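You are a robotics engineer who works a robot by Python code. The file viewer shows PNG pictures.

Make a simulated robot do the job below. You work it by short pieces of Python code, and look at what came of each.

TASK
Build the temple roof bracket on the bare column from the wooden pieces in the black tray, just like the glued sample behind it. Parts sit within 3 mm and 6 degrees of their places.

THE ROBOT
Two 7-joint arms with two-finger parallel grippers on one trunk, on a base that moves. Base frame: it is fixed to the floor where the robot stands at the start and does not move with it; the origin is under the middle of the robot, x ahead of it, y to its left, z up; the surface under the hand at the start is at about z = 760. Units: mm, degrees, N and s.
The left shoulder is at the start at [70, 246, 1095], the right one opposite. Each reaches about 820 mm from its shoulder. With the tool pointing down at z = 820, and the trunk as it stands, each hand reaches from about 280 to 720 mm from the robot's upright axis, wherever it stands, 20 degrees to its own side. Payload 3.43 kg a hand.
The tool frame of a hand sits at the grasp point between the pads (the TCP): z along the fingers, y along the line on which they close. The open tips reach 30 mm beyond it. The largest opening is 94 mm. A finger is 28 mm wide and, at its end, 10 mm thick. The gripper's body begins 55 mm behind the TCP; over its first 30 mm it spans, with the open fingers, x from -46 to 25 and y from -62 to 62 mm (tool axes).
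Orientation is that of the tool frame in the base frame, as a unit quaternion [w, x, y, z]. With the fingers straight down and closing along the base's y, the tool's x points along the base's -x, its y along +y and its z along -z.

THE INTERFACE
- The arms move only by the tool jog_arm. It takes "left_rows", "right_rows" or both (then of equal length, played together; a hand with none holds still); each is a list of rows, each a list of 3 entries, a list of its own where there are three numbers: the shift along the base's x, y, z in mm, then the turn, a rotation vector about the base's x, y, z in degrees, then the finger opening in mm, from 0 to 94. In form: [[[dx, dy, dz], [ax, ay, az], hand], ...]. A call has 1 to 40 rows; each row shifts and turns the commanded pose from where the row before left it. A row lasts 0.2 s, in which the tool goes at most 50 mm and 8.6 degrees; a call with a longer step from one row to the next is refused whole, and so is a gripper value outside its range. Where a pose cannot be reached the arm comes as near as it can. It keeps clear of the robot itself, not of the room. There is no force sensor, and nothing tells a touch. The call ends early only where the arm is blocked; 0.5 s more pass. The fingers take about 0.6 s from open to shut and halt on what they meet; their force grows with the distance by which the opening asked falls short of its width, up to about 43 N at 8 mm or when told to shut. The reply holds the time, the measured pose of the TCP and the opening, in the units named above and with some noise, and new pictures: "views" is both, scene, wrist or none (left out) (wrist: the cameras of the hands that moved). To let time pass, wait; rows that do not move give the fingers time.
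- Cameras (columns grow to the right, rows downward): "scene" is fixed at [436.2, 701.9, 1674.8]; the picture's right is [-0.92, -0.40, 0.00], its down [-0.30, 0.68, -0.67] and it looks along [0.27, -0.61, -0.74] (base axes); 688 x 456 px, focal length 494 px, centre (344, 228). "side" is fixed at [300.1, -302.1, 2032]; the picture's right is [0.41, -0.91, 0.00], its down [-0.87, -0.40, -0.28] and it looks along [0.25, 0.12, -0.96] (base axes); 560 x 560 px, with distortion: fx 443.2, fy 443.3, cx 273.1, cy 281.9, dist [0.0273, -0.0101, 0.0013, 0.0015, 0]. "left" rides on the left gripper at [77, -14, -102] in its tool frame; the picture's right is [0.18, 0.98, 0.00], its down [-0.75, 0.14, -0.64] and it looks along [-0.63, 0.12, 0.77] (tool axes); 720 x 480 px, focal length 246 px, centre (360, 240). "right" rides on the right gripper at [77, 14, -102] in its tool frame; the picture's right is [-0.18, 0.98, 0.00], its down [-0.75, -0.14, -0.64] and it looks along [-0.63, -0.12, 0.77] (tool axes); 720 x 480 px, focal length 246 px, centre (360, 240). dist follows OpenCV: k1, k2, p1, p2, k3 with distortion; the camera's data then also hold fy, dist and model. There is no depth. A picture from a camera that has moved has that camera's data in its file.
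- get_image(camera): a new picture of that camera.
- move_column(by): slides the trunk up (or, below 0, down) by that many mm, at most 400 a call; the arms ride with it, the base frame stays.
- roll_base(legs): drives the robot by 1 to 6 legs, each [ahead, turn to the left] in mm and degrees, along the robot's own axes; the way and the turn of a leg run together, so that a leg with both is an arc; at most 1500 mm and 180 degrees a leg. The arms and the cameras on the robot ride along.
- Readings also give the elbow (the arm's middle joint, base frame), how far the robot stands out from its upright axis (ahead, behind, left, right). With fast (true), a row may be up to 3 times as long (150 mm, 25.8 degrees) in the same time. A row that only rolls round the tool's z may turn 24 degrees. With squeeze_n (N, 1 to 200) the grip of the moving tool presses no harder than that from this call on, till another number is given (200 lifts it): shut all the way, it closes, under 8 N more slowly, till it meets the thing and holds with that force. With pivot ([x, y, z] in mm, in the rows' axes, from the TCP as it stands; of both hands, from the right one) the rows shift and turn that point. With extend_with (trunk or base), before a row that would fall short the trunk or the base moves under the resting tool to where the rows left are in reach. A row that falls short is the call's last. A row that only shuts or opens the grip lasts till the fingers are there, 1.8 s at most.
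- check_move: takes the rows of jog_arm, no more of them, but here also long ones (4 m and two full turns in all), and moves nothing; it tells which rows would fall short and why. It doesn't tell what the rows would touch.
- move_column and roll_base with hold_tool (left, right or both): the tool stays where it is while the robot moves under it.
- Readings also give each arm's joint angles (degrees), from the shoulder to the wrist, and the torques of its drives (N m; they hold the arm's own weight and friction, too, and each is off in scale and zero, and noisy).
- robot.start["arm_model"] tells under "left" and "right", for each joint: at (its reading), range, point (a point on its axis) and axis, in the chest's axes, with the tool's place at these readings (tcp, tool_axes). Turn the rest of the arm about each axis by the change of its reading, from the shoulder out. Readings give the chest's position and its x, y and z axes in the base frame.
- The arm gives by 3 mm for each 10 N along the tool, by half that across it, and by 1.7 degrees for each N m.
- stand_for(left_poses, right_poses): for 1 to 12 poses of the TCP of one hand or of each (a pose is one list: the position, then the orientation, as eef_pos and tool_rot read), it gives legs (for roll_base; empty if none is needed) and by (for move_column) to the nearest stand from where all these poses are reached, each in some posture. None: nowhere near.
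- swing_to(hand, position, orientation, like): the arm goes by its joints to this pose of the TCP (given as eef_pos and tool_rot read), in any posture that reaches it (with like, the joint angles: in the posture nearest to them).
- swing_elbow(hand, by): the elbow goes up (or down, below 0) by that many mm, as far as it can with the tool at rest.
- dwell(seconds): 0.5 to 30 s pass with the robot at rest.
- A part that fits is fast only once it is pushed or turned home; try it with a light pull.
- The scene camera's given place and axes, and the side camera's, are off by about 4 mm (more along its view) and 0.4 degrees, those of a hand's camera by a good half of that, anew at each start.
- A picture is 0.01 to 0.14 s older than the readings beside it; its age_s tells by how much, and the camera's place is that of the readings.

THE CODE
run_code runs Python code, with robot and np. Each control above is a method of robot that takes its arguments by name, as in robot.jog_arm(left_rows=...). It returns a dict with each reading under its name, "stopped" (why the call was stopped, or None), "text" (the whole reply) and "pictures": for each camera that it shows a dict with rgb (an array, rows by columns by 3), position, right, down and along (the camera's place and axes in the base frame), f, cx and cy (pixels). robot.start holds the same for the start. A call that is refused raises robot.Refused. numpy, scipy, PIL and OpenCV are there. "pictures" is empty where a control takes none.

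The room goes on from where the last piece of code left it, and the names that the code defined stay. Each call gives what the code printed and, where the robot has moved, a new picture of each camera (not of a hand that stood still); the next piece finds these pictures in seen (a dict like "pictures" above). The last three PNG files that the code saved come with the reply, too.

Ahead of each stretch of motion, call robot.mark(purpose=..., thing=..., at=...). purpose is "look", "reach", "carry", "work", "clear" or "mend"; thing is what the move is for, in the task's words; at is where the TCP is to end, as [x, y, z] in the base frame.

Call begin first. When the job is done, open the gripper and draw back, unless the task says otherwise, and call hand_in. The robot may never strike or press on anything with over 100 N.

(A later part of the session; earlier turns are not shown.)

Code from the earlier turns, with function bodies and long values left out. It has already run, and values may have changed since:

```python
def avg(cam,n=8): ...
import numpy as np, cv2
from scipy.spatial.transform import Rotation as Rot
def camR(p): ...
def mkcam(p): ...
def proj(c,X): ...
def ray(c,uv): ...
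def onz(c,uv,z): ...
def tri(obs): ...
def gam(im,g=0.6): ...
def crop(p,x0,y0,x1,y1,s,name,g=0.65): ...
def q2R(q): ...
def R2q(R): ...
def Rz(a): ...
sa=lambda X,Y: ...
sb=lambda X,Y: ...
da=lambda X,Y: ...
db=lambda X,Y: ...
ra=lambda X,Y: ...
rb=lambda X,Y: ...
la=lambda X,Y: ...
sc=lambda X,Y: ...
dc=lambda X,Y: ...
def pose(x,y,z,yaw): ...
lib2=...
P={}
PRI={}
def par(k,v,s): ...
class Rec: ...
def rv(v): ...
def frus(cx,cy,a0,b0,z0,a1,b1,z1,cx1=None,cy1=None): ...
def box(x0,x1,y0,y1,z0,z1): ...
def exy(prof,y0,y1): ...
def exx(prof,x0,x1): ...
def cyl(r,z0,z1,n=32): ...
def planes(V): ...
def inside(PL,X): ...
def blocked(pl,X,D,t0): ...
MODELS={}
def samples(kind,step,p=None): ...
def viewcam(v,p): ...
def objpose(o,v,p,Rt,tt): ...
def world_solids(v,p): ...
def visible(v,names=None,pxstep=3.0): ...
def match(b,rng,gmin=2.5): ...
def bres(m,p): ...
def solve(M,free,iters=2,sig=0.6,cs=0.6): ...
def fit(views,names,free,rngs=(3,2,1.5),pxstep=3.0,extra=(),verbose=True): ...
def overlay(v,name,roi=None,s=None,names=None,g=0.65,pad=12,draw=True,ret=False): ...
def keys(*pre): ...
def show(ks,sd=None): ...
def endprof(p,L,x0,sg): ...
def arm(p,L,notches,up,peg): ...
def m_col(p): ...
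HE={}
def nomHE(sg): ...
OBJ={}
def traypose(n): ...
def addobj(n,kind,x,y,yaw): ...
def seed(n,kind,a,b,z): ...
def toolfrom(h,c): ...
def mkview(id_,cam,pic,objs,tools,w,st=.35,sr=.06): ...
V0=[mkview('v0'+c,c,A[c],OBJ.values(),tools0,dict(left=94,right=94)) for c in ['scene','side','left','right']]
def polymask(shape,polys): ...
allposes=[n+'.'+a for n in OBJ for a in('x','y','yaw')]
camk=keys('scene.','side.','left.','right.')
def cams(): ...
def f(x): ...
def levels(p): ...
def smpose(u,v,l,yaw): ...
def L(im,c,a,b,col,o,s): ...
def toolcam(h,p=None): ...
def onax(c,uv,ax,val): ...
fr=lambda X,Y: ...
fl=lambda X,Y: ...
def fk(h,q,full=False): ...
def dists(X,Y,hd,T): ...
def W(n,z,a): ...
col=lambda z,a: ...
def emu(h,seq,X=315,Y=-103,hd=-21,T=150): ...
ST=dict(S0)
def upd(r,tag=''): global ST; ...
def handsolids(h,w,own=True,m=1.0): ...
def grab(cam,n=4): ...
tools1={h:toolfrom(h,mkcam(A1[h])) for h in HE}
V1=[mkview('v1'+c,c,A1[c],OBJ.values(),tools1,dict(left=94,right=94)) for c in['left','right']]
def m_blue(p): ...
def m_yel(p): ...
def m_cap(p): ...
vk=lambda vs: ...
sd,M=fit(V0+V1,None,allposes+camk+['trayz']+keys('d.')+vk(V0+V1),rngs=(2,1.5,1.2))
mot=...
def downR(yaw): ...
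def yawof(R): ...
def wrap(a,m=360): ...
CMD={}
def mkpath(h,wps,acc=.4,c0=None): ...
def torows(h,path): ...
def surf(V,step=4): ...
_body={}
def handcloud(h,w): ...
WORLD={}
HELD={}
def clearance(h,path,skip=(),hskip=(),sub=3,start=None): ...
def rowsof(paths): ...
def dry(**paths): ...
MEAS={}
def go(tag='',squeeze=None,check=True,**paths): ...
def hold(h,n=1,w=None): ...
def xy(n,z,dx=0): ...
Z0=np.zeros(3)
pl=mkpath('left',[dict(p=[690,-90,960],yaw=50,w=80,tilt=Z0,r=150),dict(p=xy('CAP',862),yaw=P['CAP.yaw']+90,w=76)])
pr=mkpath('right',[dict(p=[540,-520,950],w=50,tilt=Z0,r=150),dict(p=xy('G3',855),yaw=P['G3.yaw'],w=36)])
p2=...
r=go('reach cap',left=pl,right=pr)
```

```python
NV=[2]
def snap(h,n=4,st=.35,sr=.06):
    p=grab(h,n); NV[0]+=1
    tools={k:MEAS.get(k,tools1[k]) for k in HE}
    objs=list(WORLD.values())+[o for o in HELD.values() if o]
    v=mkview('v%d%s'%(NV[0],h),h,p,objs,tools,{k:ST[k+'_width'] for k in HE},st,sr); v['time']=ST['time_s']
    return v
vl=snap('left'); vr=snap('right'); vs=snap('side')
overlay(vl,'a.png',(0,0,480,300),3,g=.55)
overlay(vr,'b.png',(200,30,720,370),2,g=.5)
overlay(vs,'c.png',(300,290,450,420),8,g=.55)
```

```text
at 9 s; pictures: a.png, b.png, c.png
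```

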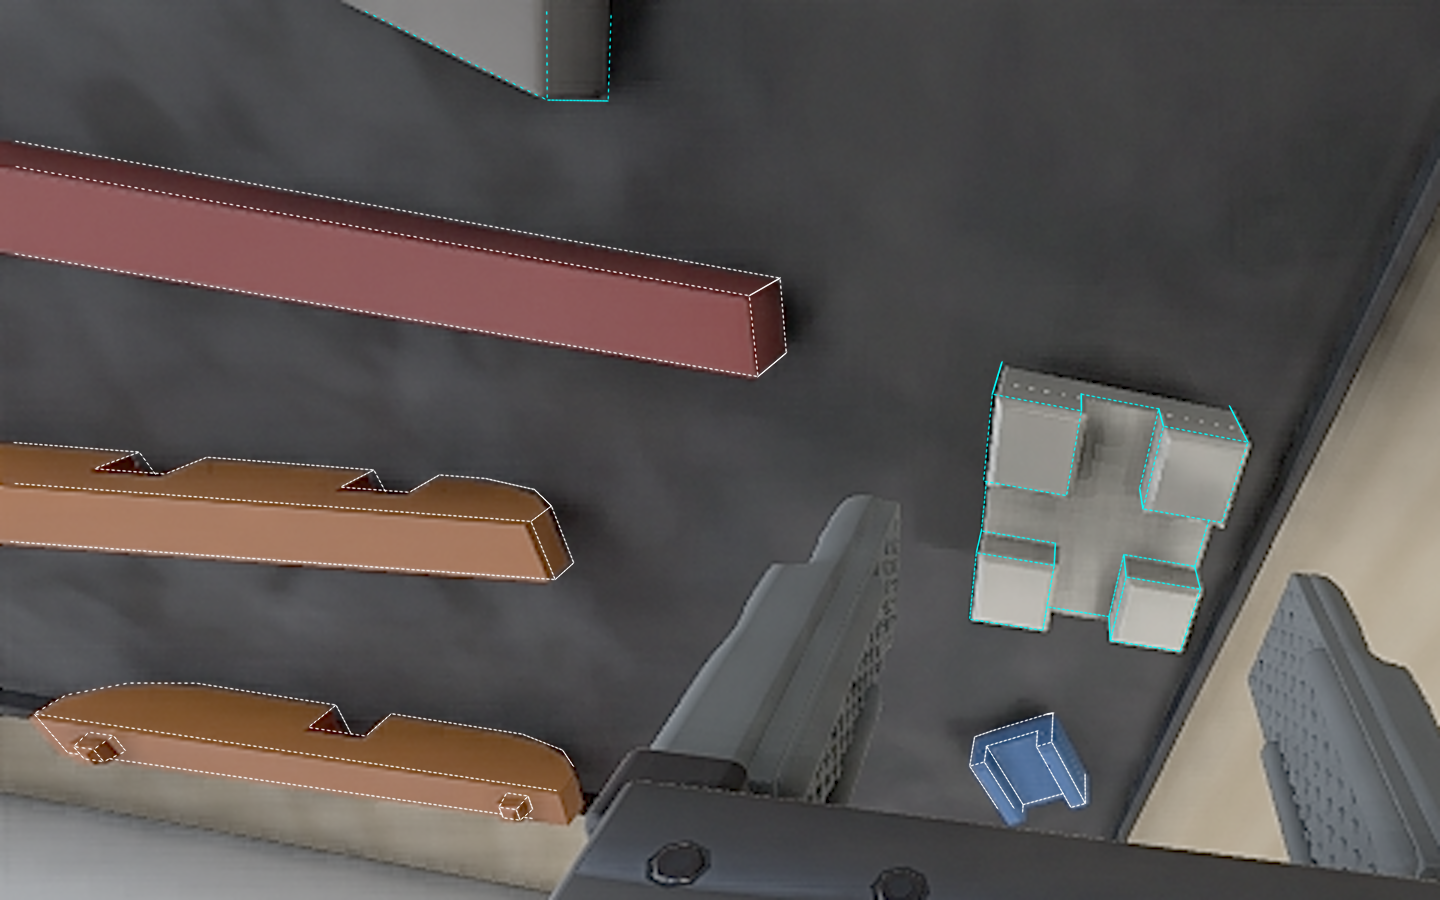

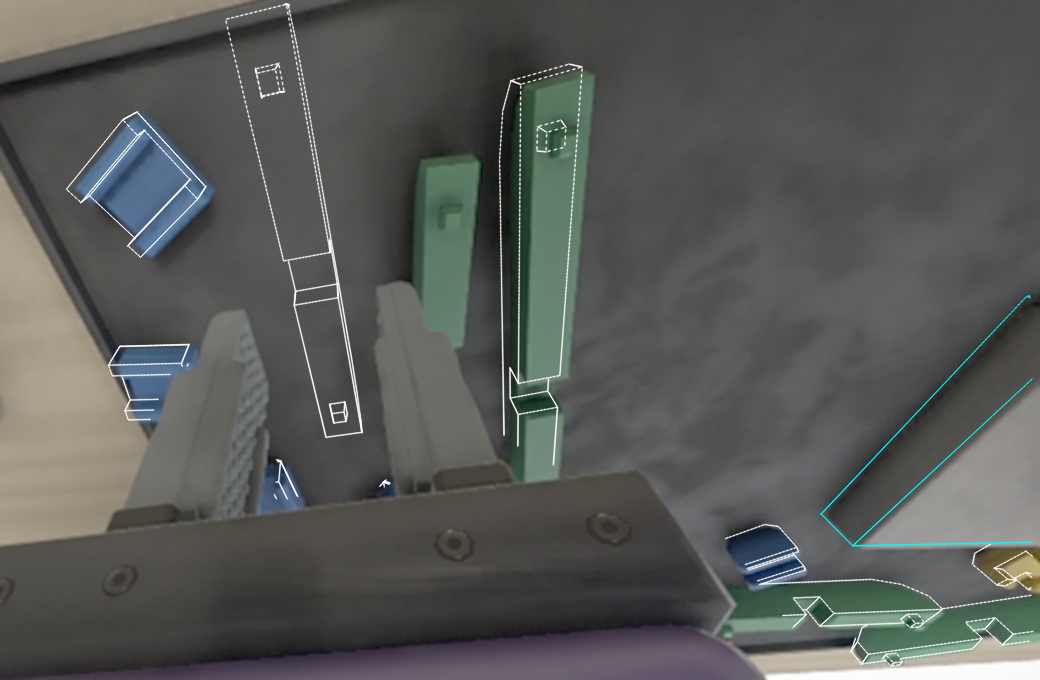

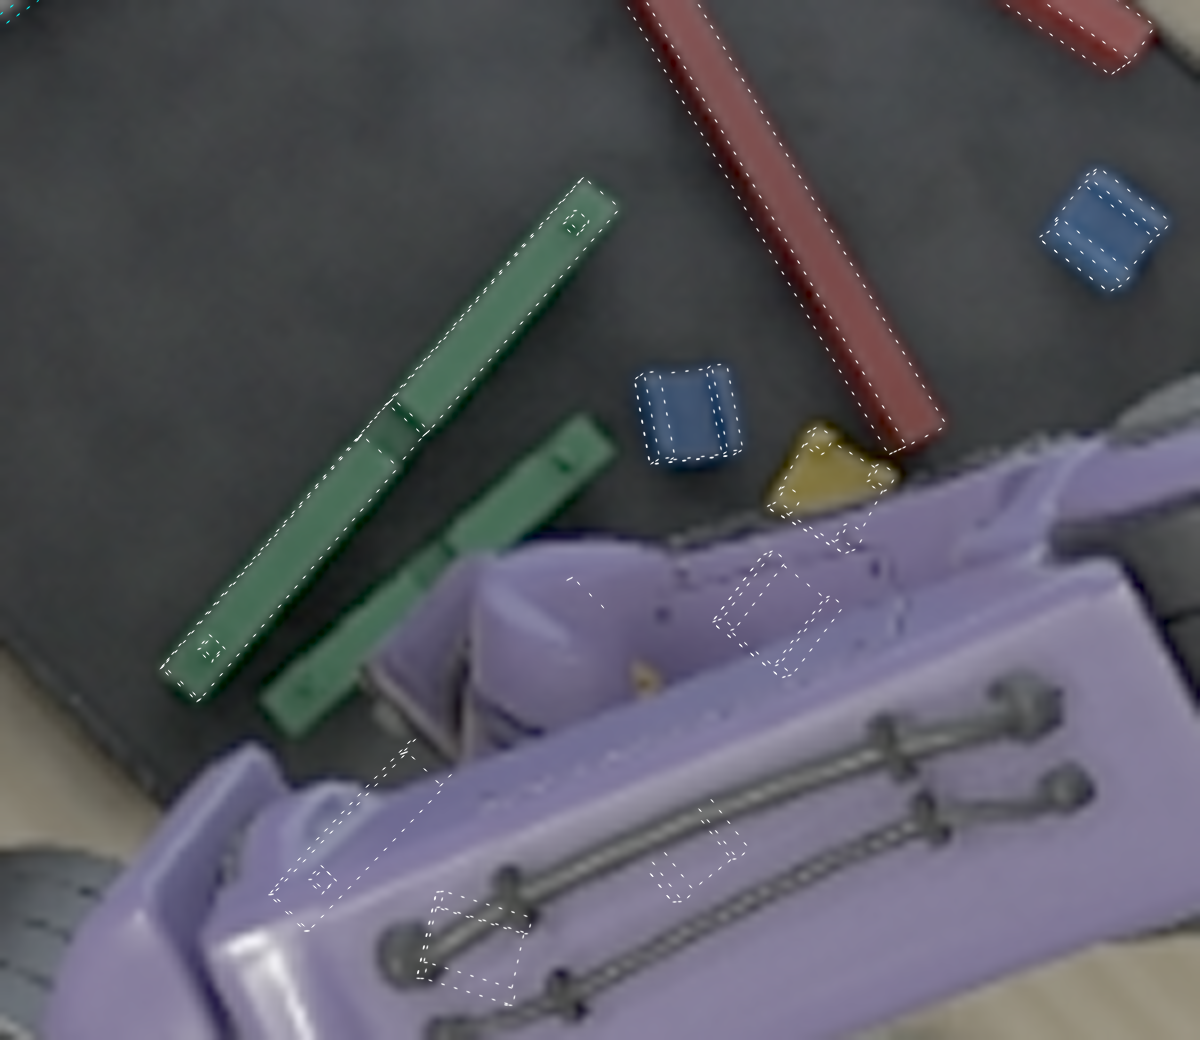

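```python
a=onz(viewcam(vs,P)[0],np.array([300+307/8,290+690/8]),791); b=onz(viewcam(vs,P)[0],np.array([300+564/8,290+458/8]),791)
m=(a+b)/2; print(m,np.linalg.norm(a-b))
addobj('G3n','gs',m[0],m[1],np.degrees(np.arctan2(b[1]-a[1],b[0]-a[0])))
del WORLD['G3']; WORLD['G3n']=OBJ['G3n']
for v in(vl,vr,vs): v['objs']=list(WORLD.values())
vs['mask']=polymask((560,560),[[(300+350/8,290+690/8),(300+470/8,290+540/8),(300+700/8,290+520/8),(300+1200/8,290+350/8),(560,320),(560,560),(250,560),(300+240/8,290+730/8),(300+330/8,290+770/8)],[(0,0),(250,0),(250,200),(262,270),(300,380),(300,560),(0,560)]])
allposes+=keys('G3n.')
for a in 'xyz': PRI[vr['id']+'.'+a]=(0,5)
for a in 'abc': PRI[vr['id']+'.'+a]=(0,.5)
sd,_=fit([vr],['GL','COL','B8','G1','G2'],vk([vr]),rngs=(8,6,4,3,2))
sd,_=fit([vr,vs],['G3n'],keys('G3n.'),rngs=(4,3,2))
VV=V0+V1+[vl,vr,vs]
sd,M=fit(VV,None,allposes+camk+['trayz']+keys('d.')+vk(VV),rngs=(2.5,2,1.5))
show(keys('d.')+['trayz'],sd); show(camk,sd); show(vk(V1+[vl,vr]),sd); show(keys('G3n.','G3.'))
overlay(vr,'a.png',(200,30,720,370),3,g=.5)
overlay(vl,'b.png',(300,100,440,290),7,g=.6)
overlay(vr,'c.png',(220,50,510,240),5,g=.5,draw=False)
```

```text
[ 507.98 -448.76  791.  ] 121.70660694179226
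v4right n 654 of 675 med 0.36 | 
v4right n 79 of 95 med 0.32 | v5side n 68 of 68 med 0.14 | 
v0scene n 1500 of 1505 med 0.12 | v0side n 1278 of 1322 med 0.14 | v0left n 803 of 807 med 0.14 | v0right n 781 of 812 med 0.23 | v1left n 1476 of 1489 med 0.14 | v1right n 1276 of 1346 med 0.21 | v3left n 1026 of 1030 med 0.15 | v4right n 885 of 933 med 0.20 | v5side n 996 of 1033 med 0.12 | 
d.W=16.16(0.06)  d.H=23.22(0.10)  d.N=17.47(0.21)  d.nd=12.01(0.17)  d.e=10.18(0.31)  d.r=25.07(1.25)  d.k1=0.37(0.03)  d.k2=0.34(0.04)  d.pw=7.03(0.27)  d.pw1=5.03(0.24)  d.ph=6.20(0.31)  d.Ls=150.04(0.40)  d.Ll=229.36(0.52)  d.Lo=209.52(0.59)  d.ps=60.14(0.20)  d.pl=99.57(0.27)  d.Lb=249.67(0.58)  d.Wb=15.80(0.06)  d.Hb=21.16(0.13)  d.ba=30.09(0.15)  d.bb=29.92(0.11)  d.bs=18.11(0.16)  d.bh=13.48(0.19)  d.be=7.48(0.18)  d.ya=30.49(0.29)  d.ys=17.55(0.41)  d.ca=56.07(0.15)  d.cs=17.22(0.12)  d.ch=23.48(0.33)  d.ce=10.49(0.24)  d.pa=139.11(0.25)  d.pz=23.14(0.15)  d.colh=79.67(0.32)  d.colr=22.01(0.10)  d.tw=13.30(0.90)  d.tw1=9.85(1.07)  d.th=9.49(1.15)  d.bt=7.07(0.24)  d.bi=4.27(0.24)  d.ct=10.15(0.31)  d.ci=5.00(2.00)  trayz=766.14(1.38)
scene.x=-1.60(1.70)  scene.y=2.42(1.25)  scene.z=2.24(2.17)  scene.a=0.21(0.07)  scene.b=-0.19(0.09)  scene.c=0.12(0.09)  side.x=3.47(2.42)  side.y=1.32(2.29)  side.z=-2.58(2.07)  side.a=-0.21(0.11)  side.b=-0.21(0.10)  side.c=0.32(0.11)  left.x=0.38(0.64)  left.y=-2.18(0.73)  left.z=-0.35(1.24)  left.a=0.03(0.06)  left.b=-0.07(0.08)  left.c=0.01(0.10)  right.x=-0.16(1.10)  right.y=1.13(1.01)  right.z=1.67(1.24)  right.a=-0.12(0.10)  right.b=-0.03(0.10)  right.c=-0.05(0.10)
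v1left.x=-0.12(1.13)  v1left.y=-0.52(1.07)  v1left.z=0.56(0.65)  v1left.a=-0.05(0.08)  v1left.b=0.06(0.10)  v1left.c=0.07(0.06)  v1right.x=-0.46(1.06)  v1right.y=-2.23(0.99)  v1right.z=0.38(0.74)  v1right.a=-0.08(0.09)  v1right.b=0.05(0.12)  v1right.c=-0.03(0.07)  v3left.x=-0.01(0.34)  v3left.y=-0.02(0.34)  v3left.z=-0.24(0.32)  v3left.a=0.03(0.05)  v3left.b=0.04(0.05)  v3left.c=0.01(0.05)  v4right.x=-2.57(0.75)  v4right.y=-2.12(0.73)  v4right.z=-0.53(0.59)  v4right.a=-0.02(0.10)  v4right.b=-0.08(0.10)  v4right.c=0.16(0.07)
G3.x=453.26  G3.y=-471.45  G3.yaw=-21.36  G3n.x=507.32  G3n.y=-448.39  G3n.yaw=-25.77
at 9 s; pictures: a.png, b.png, c.png
```

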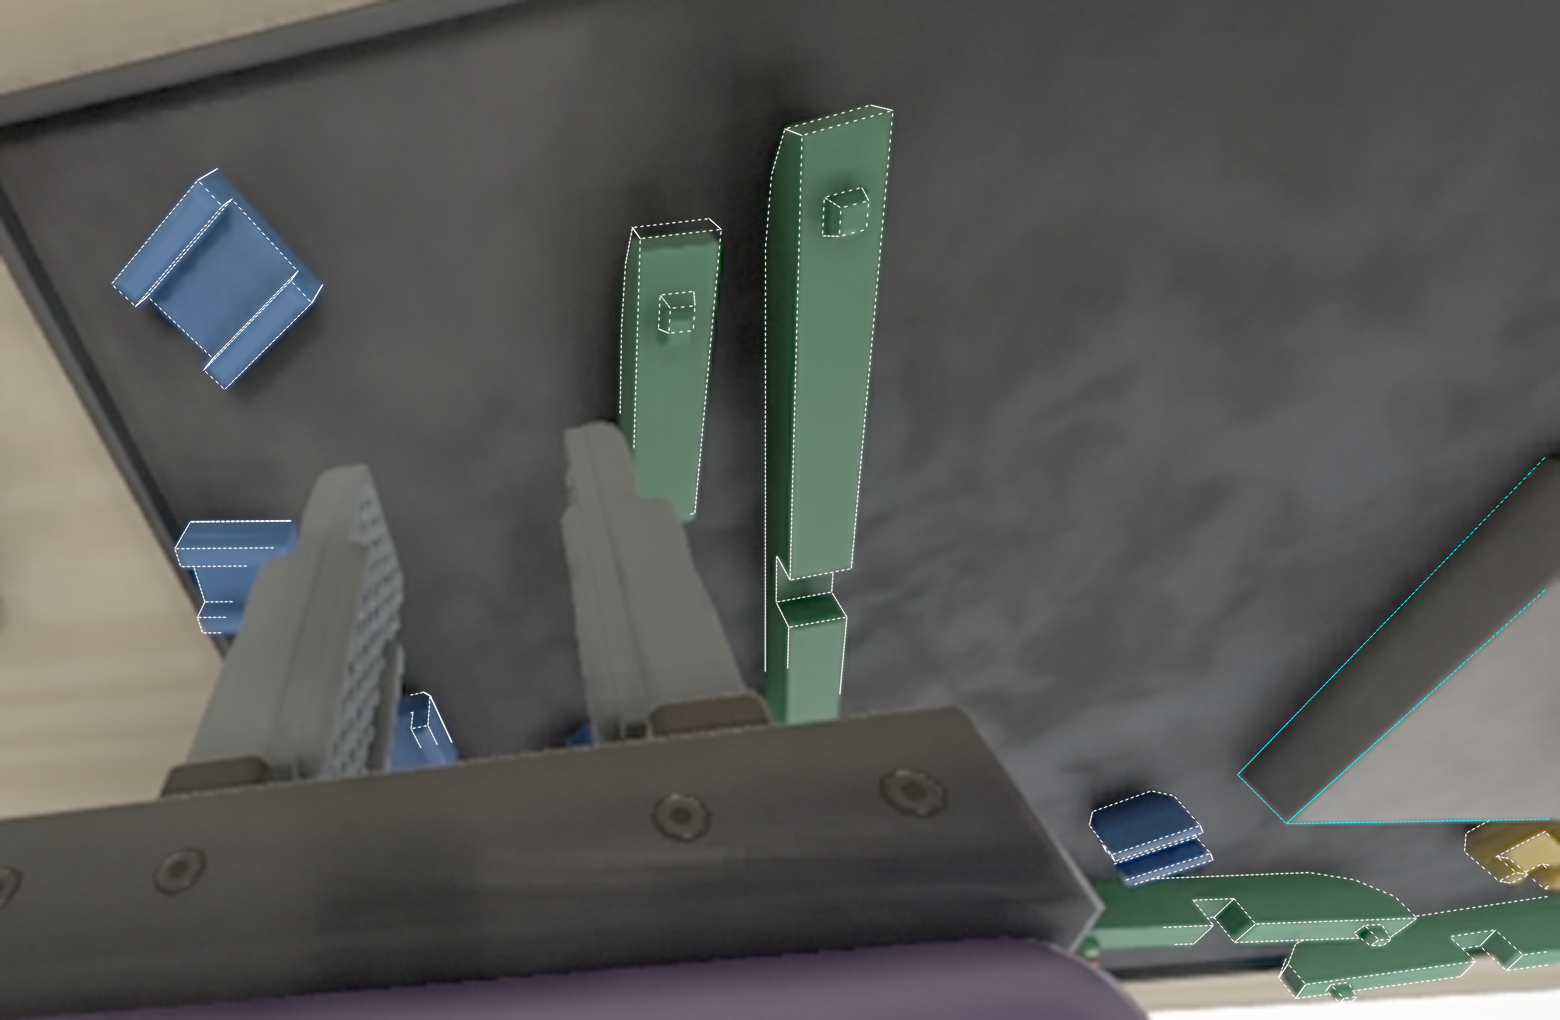

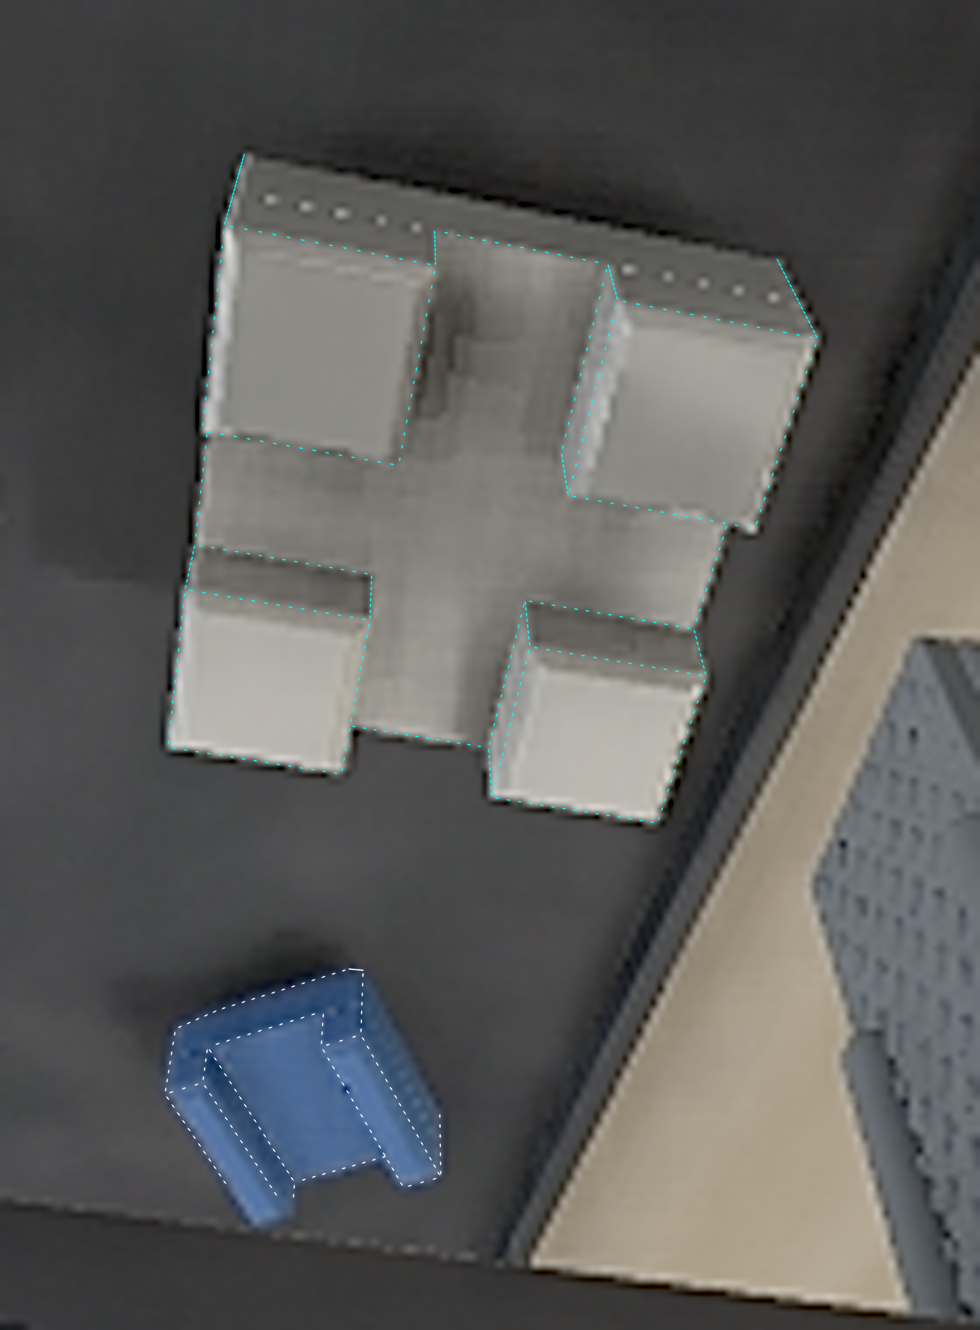

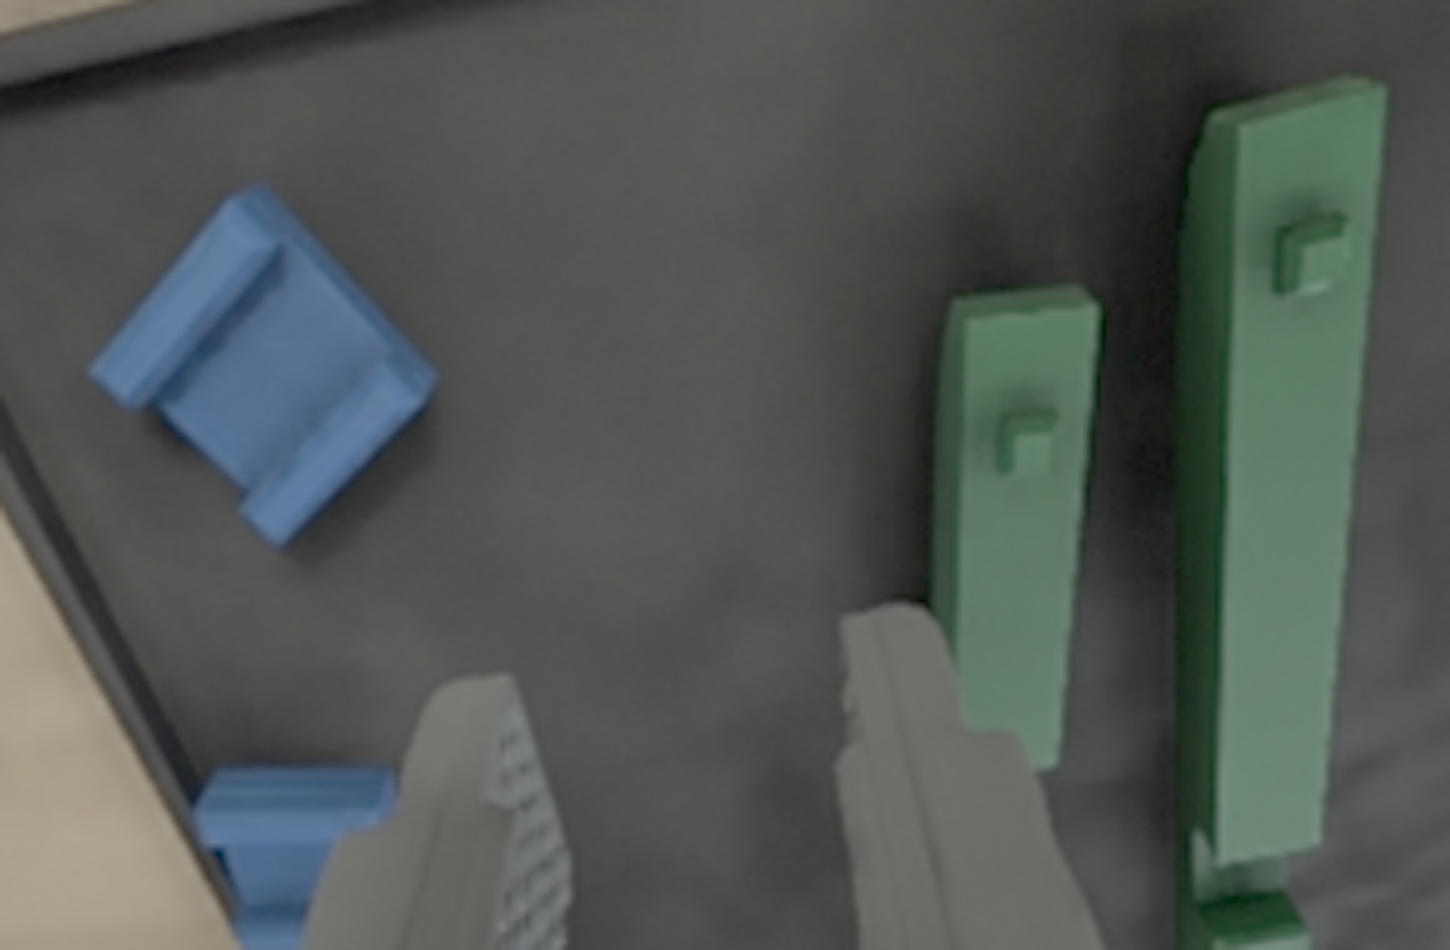

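```python
lib2=lib2.replace("a=(np.arange(36)+.37)*2*np.pi/36","a=(np.arange(90)+.37)*2*np.pi/90").replace("k=(np.abs(fr-.5)>.09)&(fr<.95)","k=(np.abs(fr-.5)>.042)&(fr<.95)")
src=lib2[lib2.index('def samples'):lib2.index('def viewcam')]; exec(src)
mod2=r'''
def slab(x0,x1,y0,y1,z0,z1,X0,X1,Y0,Y1):
    return np.array([[x0,y0,z0],[x1,y0,z0],[x1,y1,z0],[x0,y1,z0],[X0,Y0,z1],[X1,Y0,z1],[X1,Y1,z1],[X0,Y1,z1]],float)
def pegs(x,w,z,h,c,ch):
    return [frus(x,0,w,w,z,w,w,z+h-ch),frus(x,0,w,w,z+h-ch,w-2*c,w-2*c,z+h)]
def arm(p,L,notches,up,peg):
    W=p['d.W'];H=p['d.H'];N=p['d.N'];c=p['d.nc'];S=[]; e=p['d.e']; r=p['d.r']; x0=notches[-1]+N/2
    for sg in(1,-1):
        pr=([(x0,0)] if up else [(x0,c),(x0+c,0)])+[(L/2-r,0),(L/2-r*p['d.k1'],(H-e)*p['d.k2']),(L/2,H-e),(L/2,H)]+([(x0+c,H),(x0,H-c)] if up else [(x0,H)])
        S.append(exy([(sg*x,z) for x,z in pr],-W/2,W/2))
    for x in notches: S.append(box(x-N/2,x+N/2,-W/2,W/2,*((0,H-p['d.nd']) if up else (p['d.nd'],H))))
    for a,b in zip(notches[:-1],notches[1:]):
        a+=N/2;b-=N/2; S.append(exy([(a,c),(a+c,0),(b-c,0),(b,c),(b,H),(a,H)],-W/2,W/2))
    if peg:
        for sg in(1,-1): S+=pegs(sg*peg,p['d.pw'],H,p['d.ph'],p['d.pc'],p['d.pch'])
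    return S
def m_blue(p):
    a=p['d.ba']/2;b=p['d.bb']/2;s=p['d.bs']/2;h=p['d.bh'];e=p['d.be'];t=p['d.bt'];i=p['d.bi'];c=p['d.bc']
    return [frus(0,0,2*(a-i),2*(b-i),0,2*a,2*b,t),box(-a,a,-b,b,t,h)]+[exx([(g*s,h),(g*b,h),(g*b,h+e),(g*(s+c),h+e),(g*s,h+e-c)],-a,a) for g in(1,-1)]
def cross(a,s,h,e,t,i_,c):
    S=[frus(0,0,2*(a-i_),2*(a-i_),0,2*a,2*a,t),box(-a,a,-a,a,t,h)]
    for i in(1,-1):
        for j in(1,-1):
            S+=[box(i*s,i*a,j*s,j*a,h,h+e-c),slab(i*s,i*a,j*s,j*a,h+e-c,h+e,i*(s+c),i*a,j*(s+c),j*a)]
    return S
def m_yel(p): return cross(p['d.ya']/2,p['d.ys']/2,p['d.bh'],p['d.be'],p['d.bt'],p['d.bi'],p['d.bc'])
def m_cap(p): return cross(p['d.ca']/2,p['d.cs']/2,p['d.ch'],p['d.ce'],p['d.ct'],p['d.ci'],p['d.cc'])
def m_col(p):
    a=p['d.pa']/2;h=p['d.pz'];H=p['d.colh']
    return [box(-a,a,-a,a,0,h),cyl(p['d.colr'],h,H)]+pegs(0,p['d.tw'],H,p['d.th'],p['d.tc'],p['d.tch'])
MODELS.update(blue=m_blue,yel=m_yel,cap=m_cap,col=m_col)
'''
open('mod2.py','w').write(mod2); exec(mod2)
for k in('d.pw1','d.tw1'): P.pop(k); PRI.pop(k)
for k,v,s in[('nc',1.5,.5),('bc',1.5,.5),('cc',1.5,.5),('pc',1,.4),('pch',1.5,.5),('tc',1.5,.5),('tch',2,.5),('pw',6.5,1),('ph',6,1),('tw',12,1.5),('th',10,1.5),('ce',12,1),('be',8,1)]: par('d.'+k,v,s)
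for a in'zab': par('G3n.'+a,0,5)
OBJ['G3n']['pose']=lambda p:(Rz(p['G3n.yaw'])@rv([p['G3n.a'],p['G3n.b'],0]),np.array([p['G3n.x'],p['G3n.y'],p['trayz']+p['G3n.z']]))
def setpri(v,st,sr):
    for a in 'xyz': PRI[v['id']+'.'+a]=(0,st)
    for a in 'abc': PRI[v['id']+'.'+a]=(0,sr)
sd,_=fit([vr],['G3n'],['G3n.x','G3n.y','G3n.yaw'],rngs=(6,5,4,3,2)); show(keys('G3n.'),sd)
overlay(vr,'a.png',(390,90,460,220),9,g=.5)
sd,_=fit([vs],['G3n'],['G3n.x','G3n.y','G3n.yaw'],rngs=(2,1.5)); show(keys('G3n.'),sd)
sd,_=fit([vs,vr],['G3n'],keys('G3n.'),rngs=(6,4,3,2,1.5)); show(keys('G3n.'),sd)
overlay(vr,'b.png',(390,90,460,220),9,g=.5)
overlay(vs,'c.png',(315,305,400,390),12,g=.55)
```

```text
v4right n 107 of 107 med 0.17 | 
G3n.x=509.50(0.12)  G3n.y=-449.38(0.18)  G3n.yaw=-25.67(0.21)  G3n.z=0.00  G3n.a=0.00  G3n.b=0.00
v5side n 89 of 89 med 0.19 | 
G3n.x=508.74(1.07)  G3n.y=-448.99(0.59)  G3n.yaw=-25.82(0.40)  G3n.z=0.00  G3n.a=0.00  G3n.b=0.00
v5side n 86 of 89 med 0.19 | v4right n 103 of 107 med 0.15 | 
G3n.x=509.54(0.40)  G3n.y=-449.41(0.27)  G3n.yaw=-25.69(0.19)  G3n.z=-0.55(0.96)  G3n.a=-0.26(0.41)  G3n.b=0.12(0.74)
at 9 s; pictures: a.png, b.png, c.png
```

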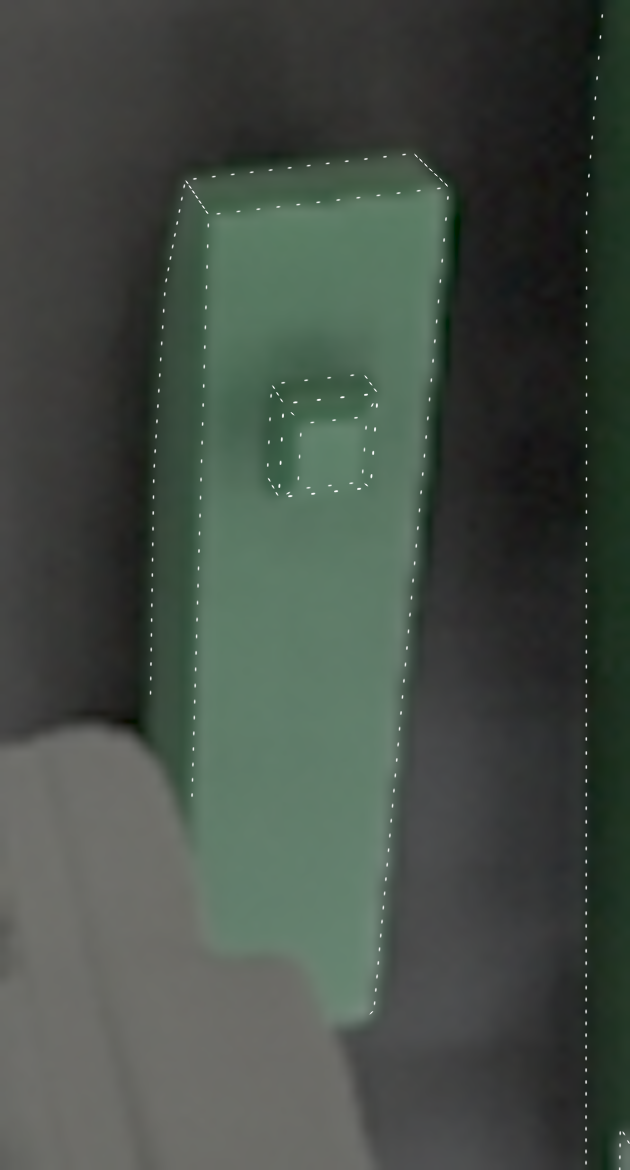

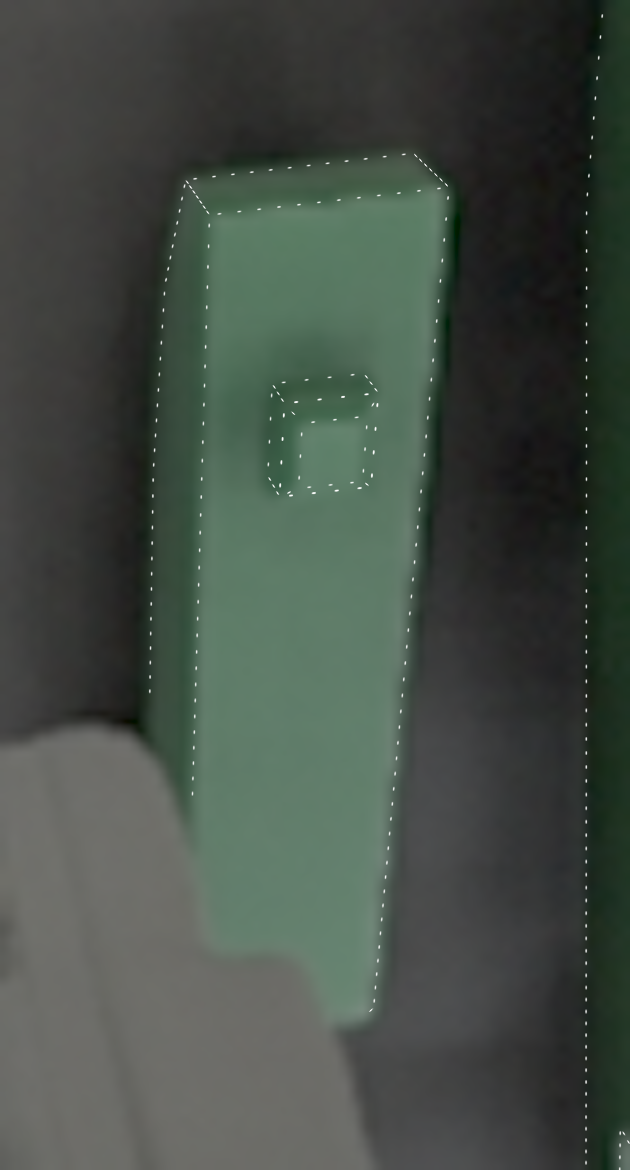

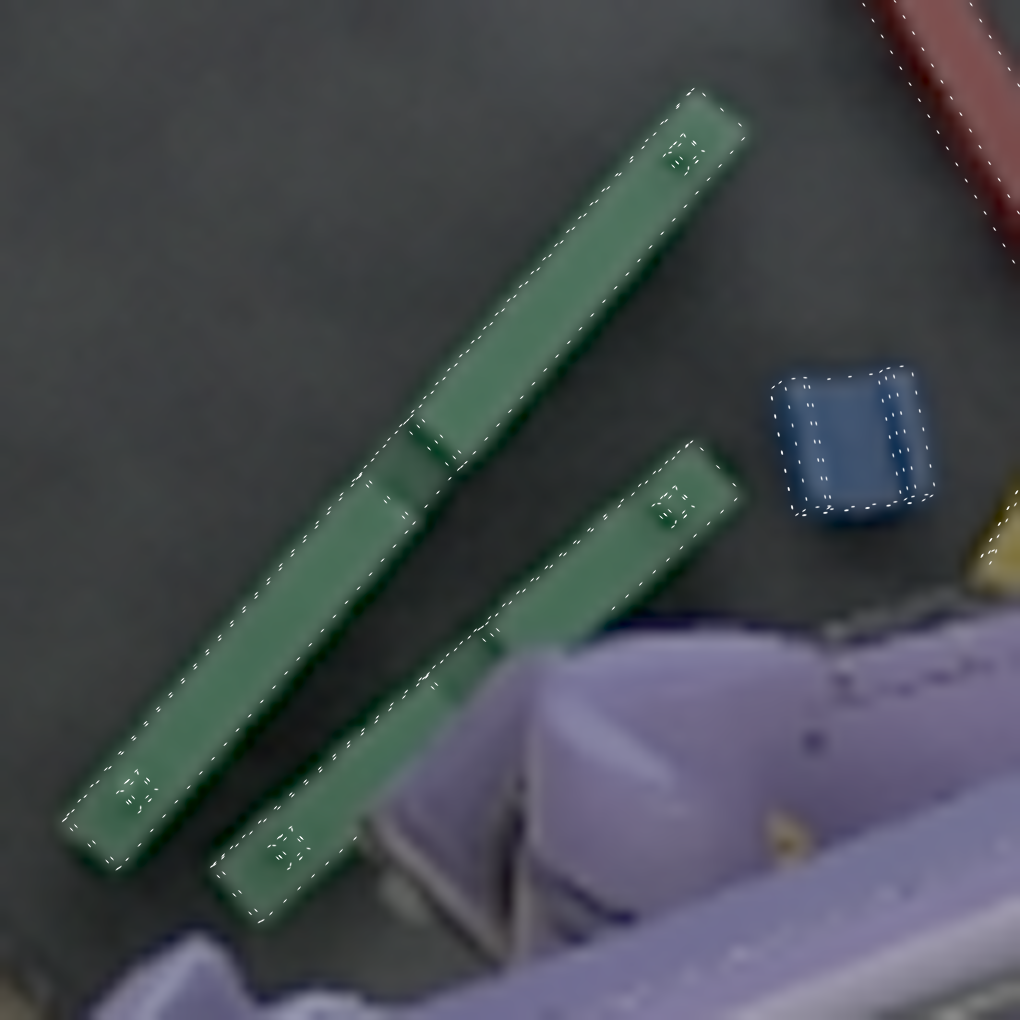

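```python
src=lib2[lib2.index('def match'):lib2.index('def bres')].replace("im=b['v']['im'];","im=ycc(b['v']);")
exec(src)
def ycc(v):
    if 'ycc' not in v:
        im=v['im']; Y=im@np.array([.299,.587,.114],np.float32)
        v['ycc']=np.ascontiguousarray(np.stack([Y*1.73,(im[...,0]-Y)*.45,(im[...,2]-Y)*.36],-1).astype(np.float32))
    return v['ycc']
OBJ['G3n']['pose']=traypose('G3n')
setpri(V0[2],3,.3); setpri(V0[3],3,.3); setpri(V1[0],1.5,.15); setpri(V1[1],1.5,.15); setpri(vr,.35,.06)
sd,M=fit(VV,None,allposes+camk+['trayz']+keys('d.')+vk(VV),rngs=(2,1.5,1.2))
show(keys('d.')+['trayz'],sd); show(camk,sd); show(vk(VV),sd); show(keys('CAP.','COL.'),sd)
overlay(vl,'b.png',(310,110,430,230),10,g=.6)
for h,v in(('left',vl),('right',vr)):
    c=toolcam(h); f_=fr if h=='right' else fl
    print(h,[onax(c,f_(*u),0,25) for u in([(152,462),(1145,345),(1280,547),(35,655)] if h=='right' else [(240,333),(1200,450),(1305,635),(113,522)])])
```

```text
v0scene n 1789 of 1845 med 0.15 | v0side n 1569 of 1690 med 0.18 | v0left n 938 of 961 med 0.16 | v0right n 963 of 1059 med 0.24 | v1left n 1811 of 1854 med 0.15 | v1right n 1490 of 1638 med 0.22 | v3left n 1208 of 1225 med 0.15 | v4right n 962 of 1080 med 0.19 | v5side n 1147 of 1261 med 0.14 | 
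d.W=16.15(0.06)  d.H=23.22(0.10)  d.N=17.06(0.25)  d.nd=12.01(0.18)  d.e=10.20(0.29)  d.r=25.51(1.36)  d.k1=0.38(0.03)  d.k2=0.33(0.04)  d.pw=6.92(0.17)  d.ph=6.05(0.29)  d.Ls=149.98(0.39)  d.Ll=229.55(0.52)  d.Lo=209.41(0.60)  d.ps=60.10(0.18)  d.pl=99.87(0.27)  d.Lb=249.48(0.62)  d.Wb=15.78(0.06)  d.Hb=21.13(0.14)  d.ba=29.96(0.15)  d.bb=29.94(0.11)  d.bs=17.46(0.22)  d.bh=13.45(0.20)  d.be=7.23(0.20)  d.ya=30.52(0.29)  d.ys=17.69(0.44)  d.ca=56.11(0.16)  d.cs=17.32(0.13)  d.ch=23.16(0.33)  d.ce=11.39(0.22)  d.pa=139.09(0.26)  d.pz=23.11(0.14)  d.colh=79.44(0.32)  d.colr=21.98(0.10)  d.tw=13.20(0.56)  d.th=9.62(0.90)  d.bt=6.82(0.23)  d.bi=4.15(0.32)  d.ct=10.37(0.34)  d.ci=6.79(0.47)  d.nc=1.11(0.21)  d.bc=0.89(0.16)  d.cc=1.44(0.10)  d.pc=1.12(0.17)  d.pch=1.71(0.34)  d.tc=1.72(0.39)  d.tch=2.02(0.49)  trayz=766.77(1.32)
scene.x=-1.52(2.06)  scene.y=2.10(1.76)  scene.z=2.65(2.20)  scene.a=0.20(0.07)  scene.b=-0.21(0.09)  scene.c=0.13(0.09)  side.x=2.82(2.35)  side.y=1.00(2.27)  side.z=-3.60(2.16)  side.a=-0.14(0.10)  side.b=-0.21(0.10)  side.c=0.30(0.11)  left.x=0.21(0.85)  left.y=-2.52(0.84)  left.z=-0.42(1.23)  left.a=-0.02(0.08)  left.b=-0.03(0.10)  left.c=-0.01(0.10)  right.x=1.14(1.07)  right.y=-1.15(1.02)  right.z=1.89(1.23)  right.a=-0.18(0.08)  right.b=0.06(0.09)  right.c=-0.12(0.10)
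v0left.x=-0.08(1.28)  v0left.y=-0.32(1.23)  v0left.z=0.81(0.77)  v0left.a=-0.01(0.10)  v0left.b=0.03(0.09)  v0left.c=0.00(0.08)  v0right.x=1.61(0.72)  v0right.y=2.32(0.76)  v0right.z=-0.00(0.59)  v0right.a=0.00(0.08)  v0right.b=-0.01(0.12)  v0right.c=-0.10(0.07)  v1left.x=-0.07(1.13)  v1left.y=-0.26(1.12)  v1left.z=0.56(0.73)  v1left.a=-0.03(0.09)  v1left.b=0.08(0.10)  v1left.c=0.05(0.06)  v1right.x=1.68(0.65)  v1right.y=-0.34(0.57)  v1right.z=-0.01(0.73)  v1right.a=-0.03(0.08)  v1right.b=0.05(0.08)  v1right.c=-0.12(0.06)  v3left.x=0.05(0.34)  v3left.y=-0.02(0.34)  v3left.z=-0.03(0.34)  v3left.a=0.02(0.06)  v3left.b=0.01(0.06)  v3left.c=-0.01(0.05)  v4right.x=-0.17(0.34)  v4right.y=-0.02(0.34)  v4right.z=-0.06(0.34)  v4right.a=-0.00(0.06)  v4right.b=-0.02(0.05)  v4right.c=0.03(0.05)
CAP.x=600.75(0.84)  CAP.y=-18.32(0.85)  CAP.yaw=-16.08(0.16)  COL.x=719.70(0.89)  COL.y=-203.44(0.90)  COL.yaw=-29.89(0.14)
left [array([ 25.  , -46.96, -56.79]), array([ 25.  ,  46.53, -56.57]), array([ 25.  ,  45.26, -75.3 ]), array([ 25.  , -47.11, -75.16])]
right [array([ 25.  , -49.77, -55.54]), array([ 25.  ,  45.92, -55.66]), array([ 25.  ,  45.63, -74.5 ]), array([ 25.  , -49.46, -74.48])]
at 9 s; pictures: b.png
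```

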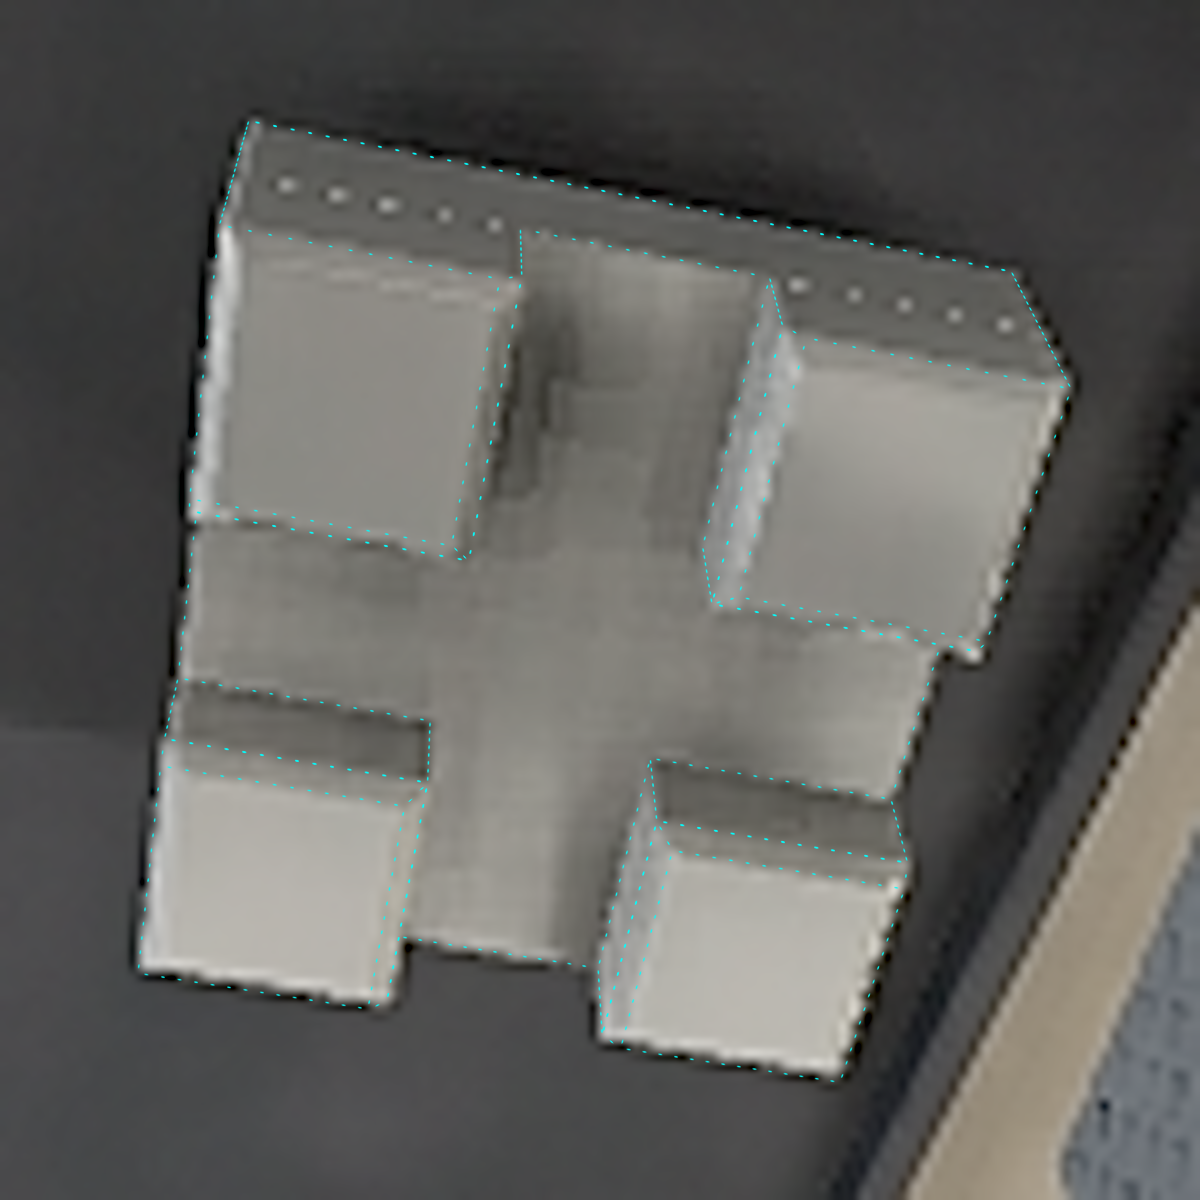

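```python
def m_blue(p):
    a=p['d.ba']/2;b=p['d.bb']/2;s=p['d.bs']/2;h=p['d.bh'];e=p['d.be'];t=p['d.bt'];i=p['d.bi'];c=p['d.bc'];ch=p['d.bch']
    S=[frus(0,0,2*(a-i),2*(b-i),0,2*a,2*b,t),box(-a,a,-b,b,t,h)]
    for g in(1,-1): S+=[box(-a,a,g*s,g*b,h,h+e-ch),frus(0,g*(s+b)/2,2*a,b-s,h+e-ch,2*a-2*c,b-s-2*c,h+e)]
    return S
def cross(a,s,h,e,t,i_,c,ch):
    S=[frus(0,0,2*(a-i_),2*(a-i_),0,2*a,2*a,t),box(-a,a,-a,a,t,h)]
    for i in(1,-1):
        for j in(1,-1):
            S+=[box(i*s,i*a,j*s,j*a,h,h+e-ch),frus(i*(s+a)/2,j*(s+a)/2,a-s,a-s,h+e-ch,a-s-2*c,a-s-2*c,h+e)]
    return S
def m_yel(p): return cross(p['d.ba']/2,p['d.bs']/2,p['d.bh'],p['d.be'],p['d.bt'],p['d.bi'],p['d.bc'],p['d.bch'])
def m_cap(p): return cross(p['d.ca']/2,p['d.cs']/2,p['d.ch'],p['d.ce'],p['d.ct'],p['d.ci'],p['d.cc'],p['d.cch'])
MODELS.update(blue=m_blue,yel=m_yel,cap=m_cap)
for k in('d.ya','d.ys'): P.pop(k);PRI.pop(k)
par('d.bch',1.5,.5);par('d.cch',1.5,.5)
src=lib2[lib2.index('def samples'):lib2.index('def viewcam')].replace("&(fr<.95)","&(fr<.95)&(X[:,2]>1.0)"); exec(src)
def viewcam(v,p):
    n=v['cam']; c=dict(v['c0'])
    d=np.array([p[n+'.x'],p[n+'.y'],p[n+'.z']]); r=rv([p[n+'.a'],p[n+'.b'],p[n+'.c']])
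    if n in('left','right'):
        i=v['id']; dr=np.array([p[i+'.a'],p[i+'.b'],p[i+'.c']]); dt=np.array([p[i+'.x'],p[i+'.y'],p[i+'.z']]); e=v.get('ep')
        if e: dr=dr+[p[e+'.a'],p[e+'.b'],p[e+'.c']]; dt=dt+[p[e+'.x'],p[e+'.y'],p[e+'.z']]
        Rt=rv(dr)@v['Rt']; tt=v['tt']+dt; Rc,tc=HE[n]
        c['R']=Rt@Rc@r; c['t']=tt+Rt@(tc+d)
        return c,Rt,tt
    c['R']=c['R']@r; c['t']=c['t']+d
    return c,None,None
EP={}; NE=[0]
def newep(h,st=1.2,sr=.12):
    NE[0]+=1; e='e%d%s'%(NE[0],h); EP[h]=e
    for a in 'xyz': par(e+'.'+a,0,st)
    for a in 'abc': par(e+'.'+a,0,sr)
    return e
def vk(vs):
    o=[]
    for v in vs:
        if v['cam'] in HE:
            o+=keys(v['id']+'.')
            if v.get('ep'): o+=keys(v['ep']+'.')
    return list(dict.fromkeys(o))
vl['ep']=newep('left'); vr['ep']=newep('right')
for k,v in dict(Ls=150,Ll=230,Lo=210,Lb=250,ps=60,pl=100,H=24).items(): PRI['d.'+k]=(v,.1)
P['d.H']=24; P['trayz']-=.8
for k in('Hb','bh','bt','ch','ct','pz','colh'): P['d.'+k]+=.8
PRI['right.y']=(1.0,.4); PRI['left.y']=(-2.2,.4); PRI['trayz']=(764.5,2)
sd,M=fit(VV,None,allposes+camk+['trayz']+keys('d.')+vk(VV),rngs=(2,1.5,1.2))
show(keys('d.')+['trayz'],sd); show(camk,sd); show(vk([vl,vr]),sd); show(keys('CAP.','COL.'),sd)
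overlay(vl,'b.png',(310,110,430,230),10,g=.6)
```

```text
v0scene n 1770 of 1837 med 0.16 | v0side n 1713 of 1812 med 0.19 | v0left n 889 of 921 med 0.16 | v0right n 996 of 1092 med 0.24 | v1left n 1901 of 1938 med 0.18 | v1right n 1579 of 1670 med 0.24 | v3left n 1178 of 1194 med 0.15 | v4right n 1024 of 1141 med 0.20 | v5side n 1172 of 1233 med 0.15 | 
d.W=16.17(0.05)  d.H=23.93(0.09)  d.N=17.18(0.24)  d.nd=12.38(0.17)  d.e=10.20(0.29)  d.r=26.83(1.67)  d.k1=0.35(0.03)  d.k2=0.37(0.04)  d.pw=6.94(0.17)  d.ph=6.03(0.29)  d.Ls=150.01(0.10)  d.Ll=229.99(0.10)  d.Lo=209.99(0.10)  d.ps=60.03(0.08)  d.pl=100.01(0.09)  d.Lb=249.99(0.10)  d.Wb=15.80(0.06)  d.Hb=21.72(0.19)  d.ba=30.13(0.12)  d.bb=29.98(0.12)  d.bs=17.78(0.15)  d.bh=14.06(0.21)  d.be=7.88(0.21)  d.ca=56.25(0.14)  d.cs=17.15(0.12)  d.ch=24.05(0.34)  d.ce=12.18(0.24)  d.pa=139.28(0.17)  d.pz=23.80(0.18)  d.colh=80.24(0.31)  d.colr=21.99(0.10)  d.tw=13.32(0.53)  d.th=9.67(0.70)  d.bt=7.55(0.22)  d.bi=4.14(0.40)  d.ct=10.94(0.32)  d.ci=6.90(1.01)  d.nc=1.09(0.21)  d.bc=0.62(0.10)  d.cc=1.16(0.09)  d.pc=1.12(0.17)  d.pch=1.72(0.34)  d.tc=1.76(0.38)  d.tch=2.08(0.47)  d.bch=1.05(0.20)  d.cch=1.83(0.19)  trayz=765.53(1.18)
scene.x=-1.42(2.15)  scene.y=3.93(1.39)  scene.z=3.15(2.04)  scene.a=0.20(0.07)  scene.b=-0.22(0.09)  scene.c=0.13(0.09)  side.x=2.35(2.31)  side.y=1.25(2.26)  side.z=-3.01(1.71)  side.a=-0.10(0.10)  side.b=-0.21(0.10)  side.c=0.31(0.12)  left.x=-0.22(1.01)  left.y=-2.26(0.38)  left.z=-0.61(1.27)  left.a=-0.02(0.10)  left.b=-0.00(0.12)  left.c=-0.01(0.12)  right.x=0.31(1.24)  right.y=0.83(0.39)  right.z=1.68(1.27)  right.a=-0.19(0.10)  right.b=-0.02(0.11)  right.c=-0.08(0.12)
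v3left.x=0.07(0.34)  v3left.y=0.02(0.35)  v3left.z=-0.02(0.34)  v3left.a=0.01(0.06)  v3left.b=0.01(0.06)  v3left.c=-0.00(0.06)  e1left.x=0.79(0.86)  e1left.y=0.19(1.01)  e1left.z=-0.23(0.88)  e1left.a=0.04(0.10)  e1left.b=0.05(0.09)  e1left.c=-0.01(0.09)  v4right.x=-0.10(0.34)  v4right.y=-0.06(0.34)  v4right.z=-0.05(0.34)  v4right.a=-0.00(0.06)  v4right.b=-0.01(0.06)  v4right.c=0.02(0.06)  e2right.x=-1.21(0.86)  e2right.y=-0.76(0.78)  e2right.z=-0.54(0.88)  e2right.a=-0.00(0.10)  e2right.b=-0.05(0.09)  e2right.c=0.07(0.09)
CAP.x=601.29(0.94)  CAP.y=-17.31(0.81)  CAP.yaw=-16.13(0.16)  COL.x=720.46(0.93)  COL.y=-202.78(0.83)  COL.yaw=-29.87(0.14)
at 9 s; pictures: b.png
```

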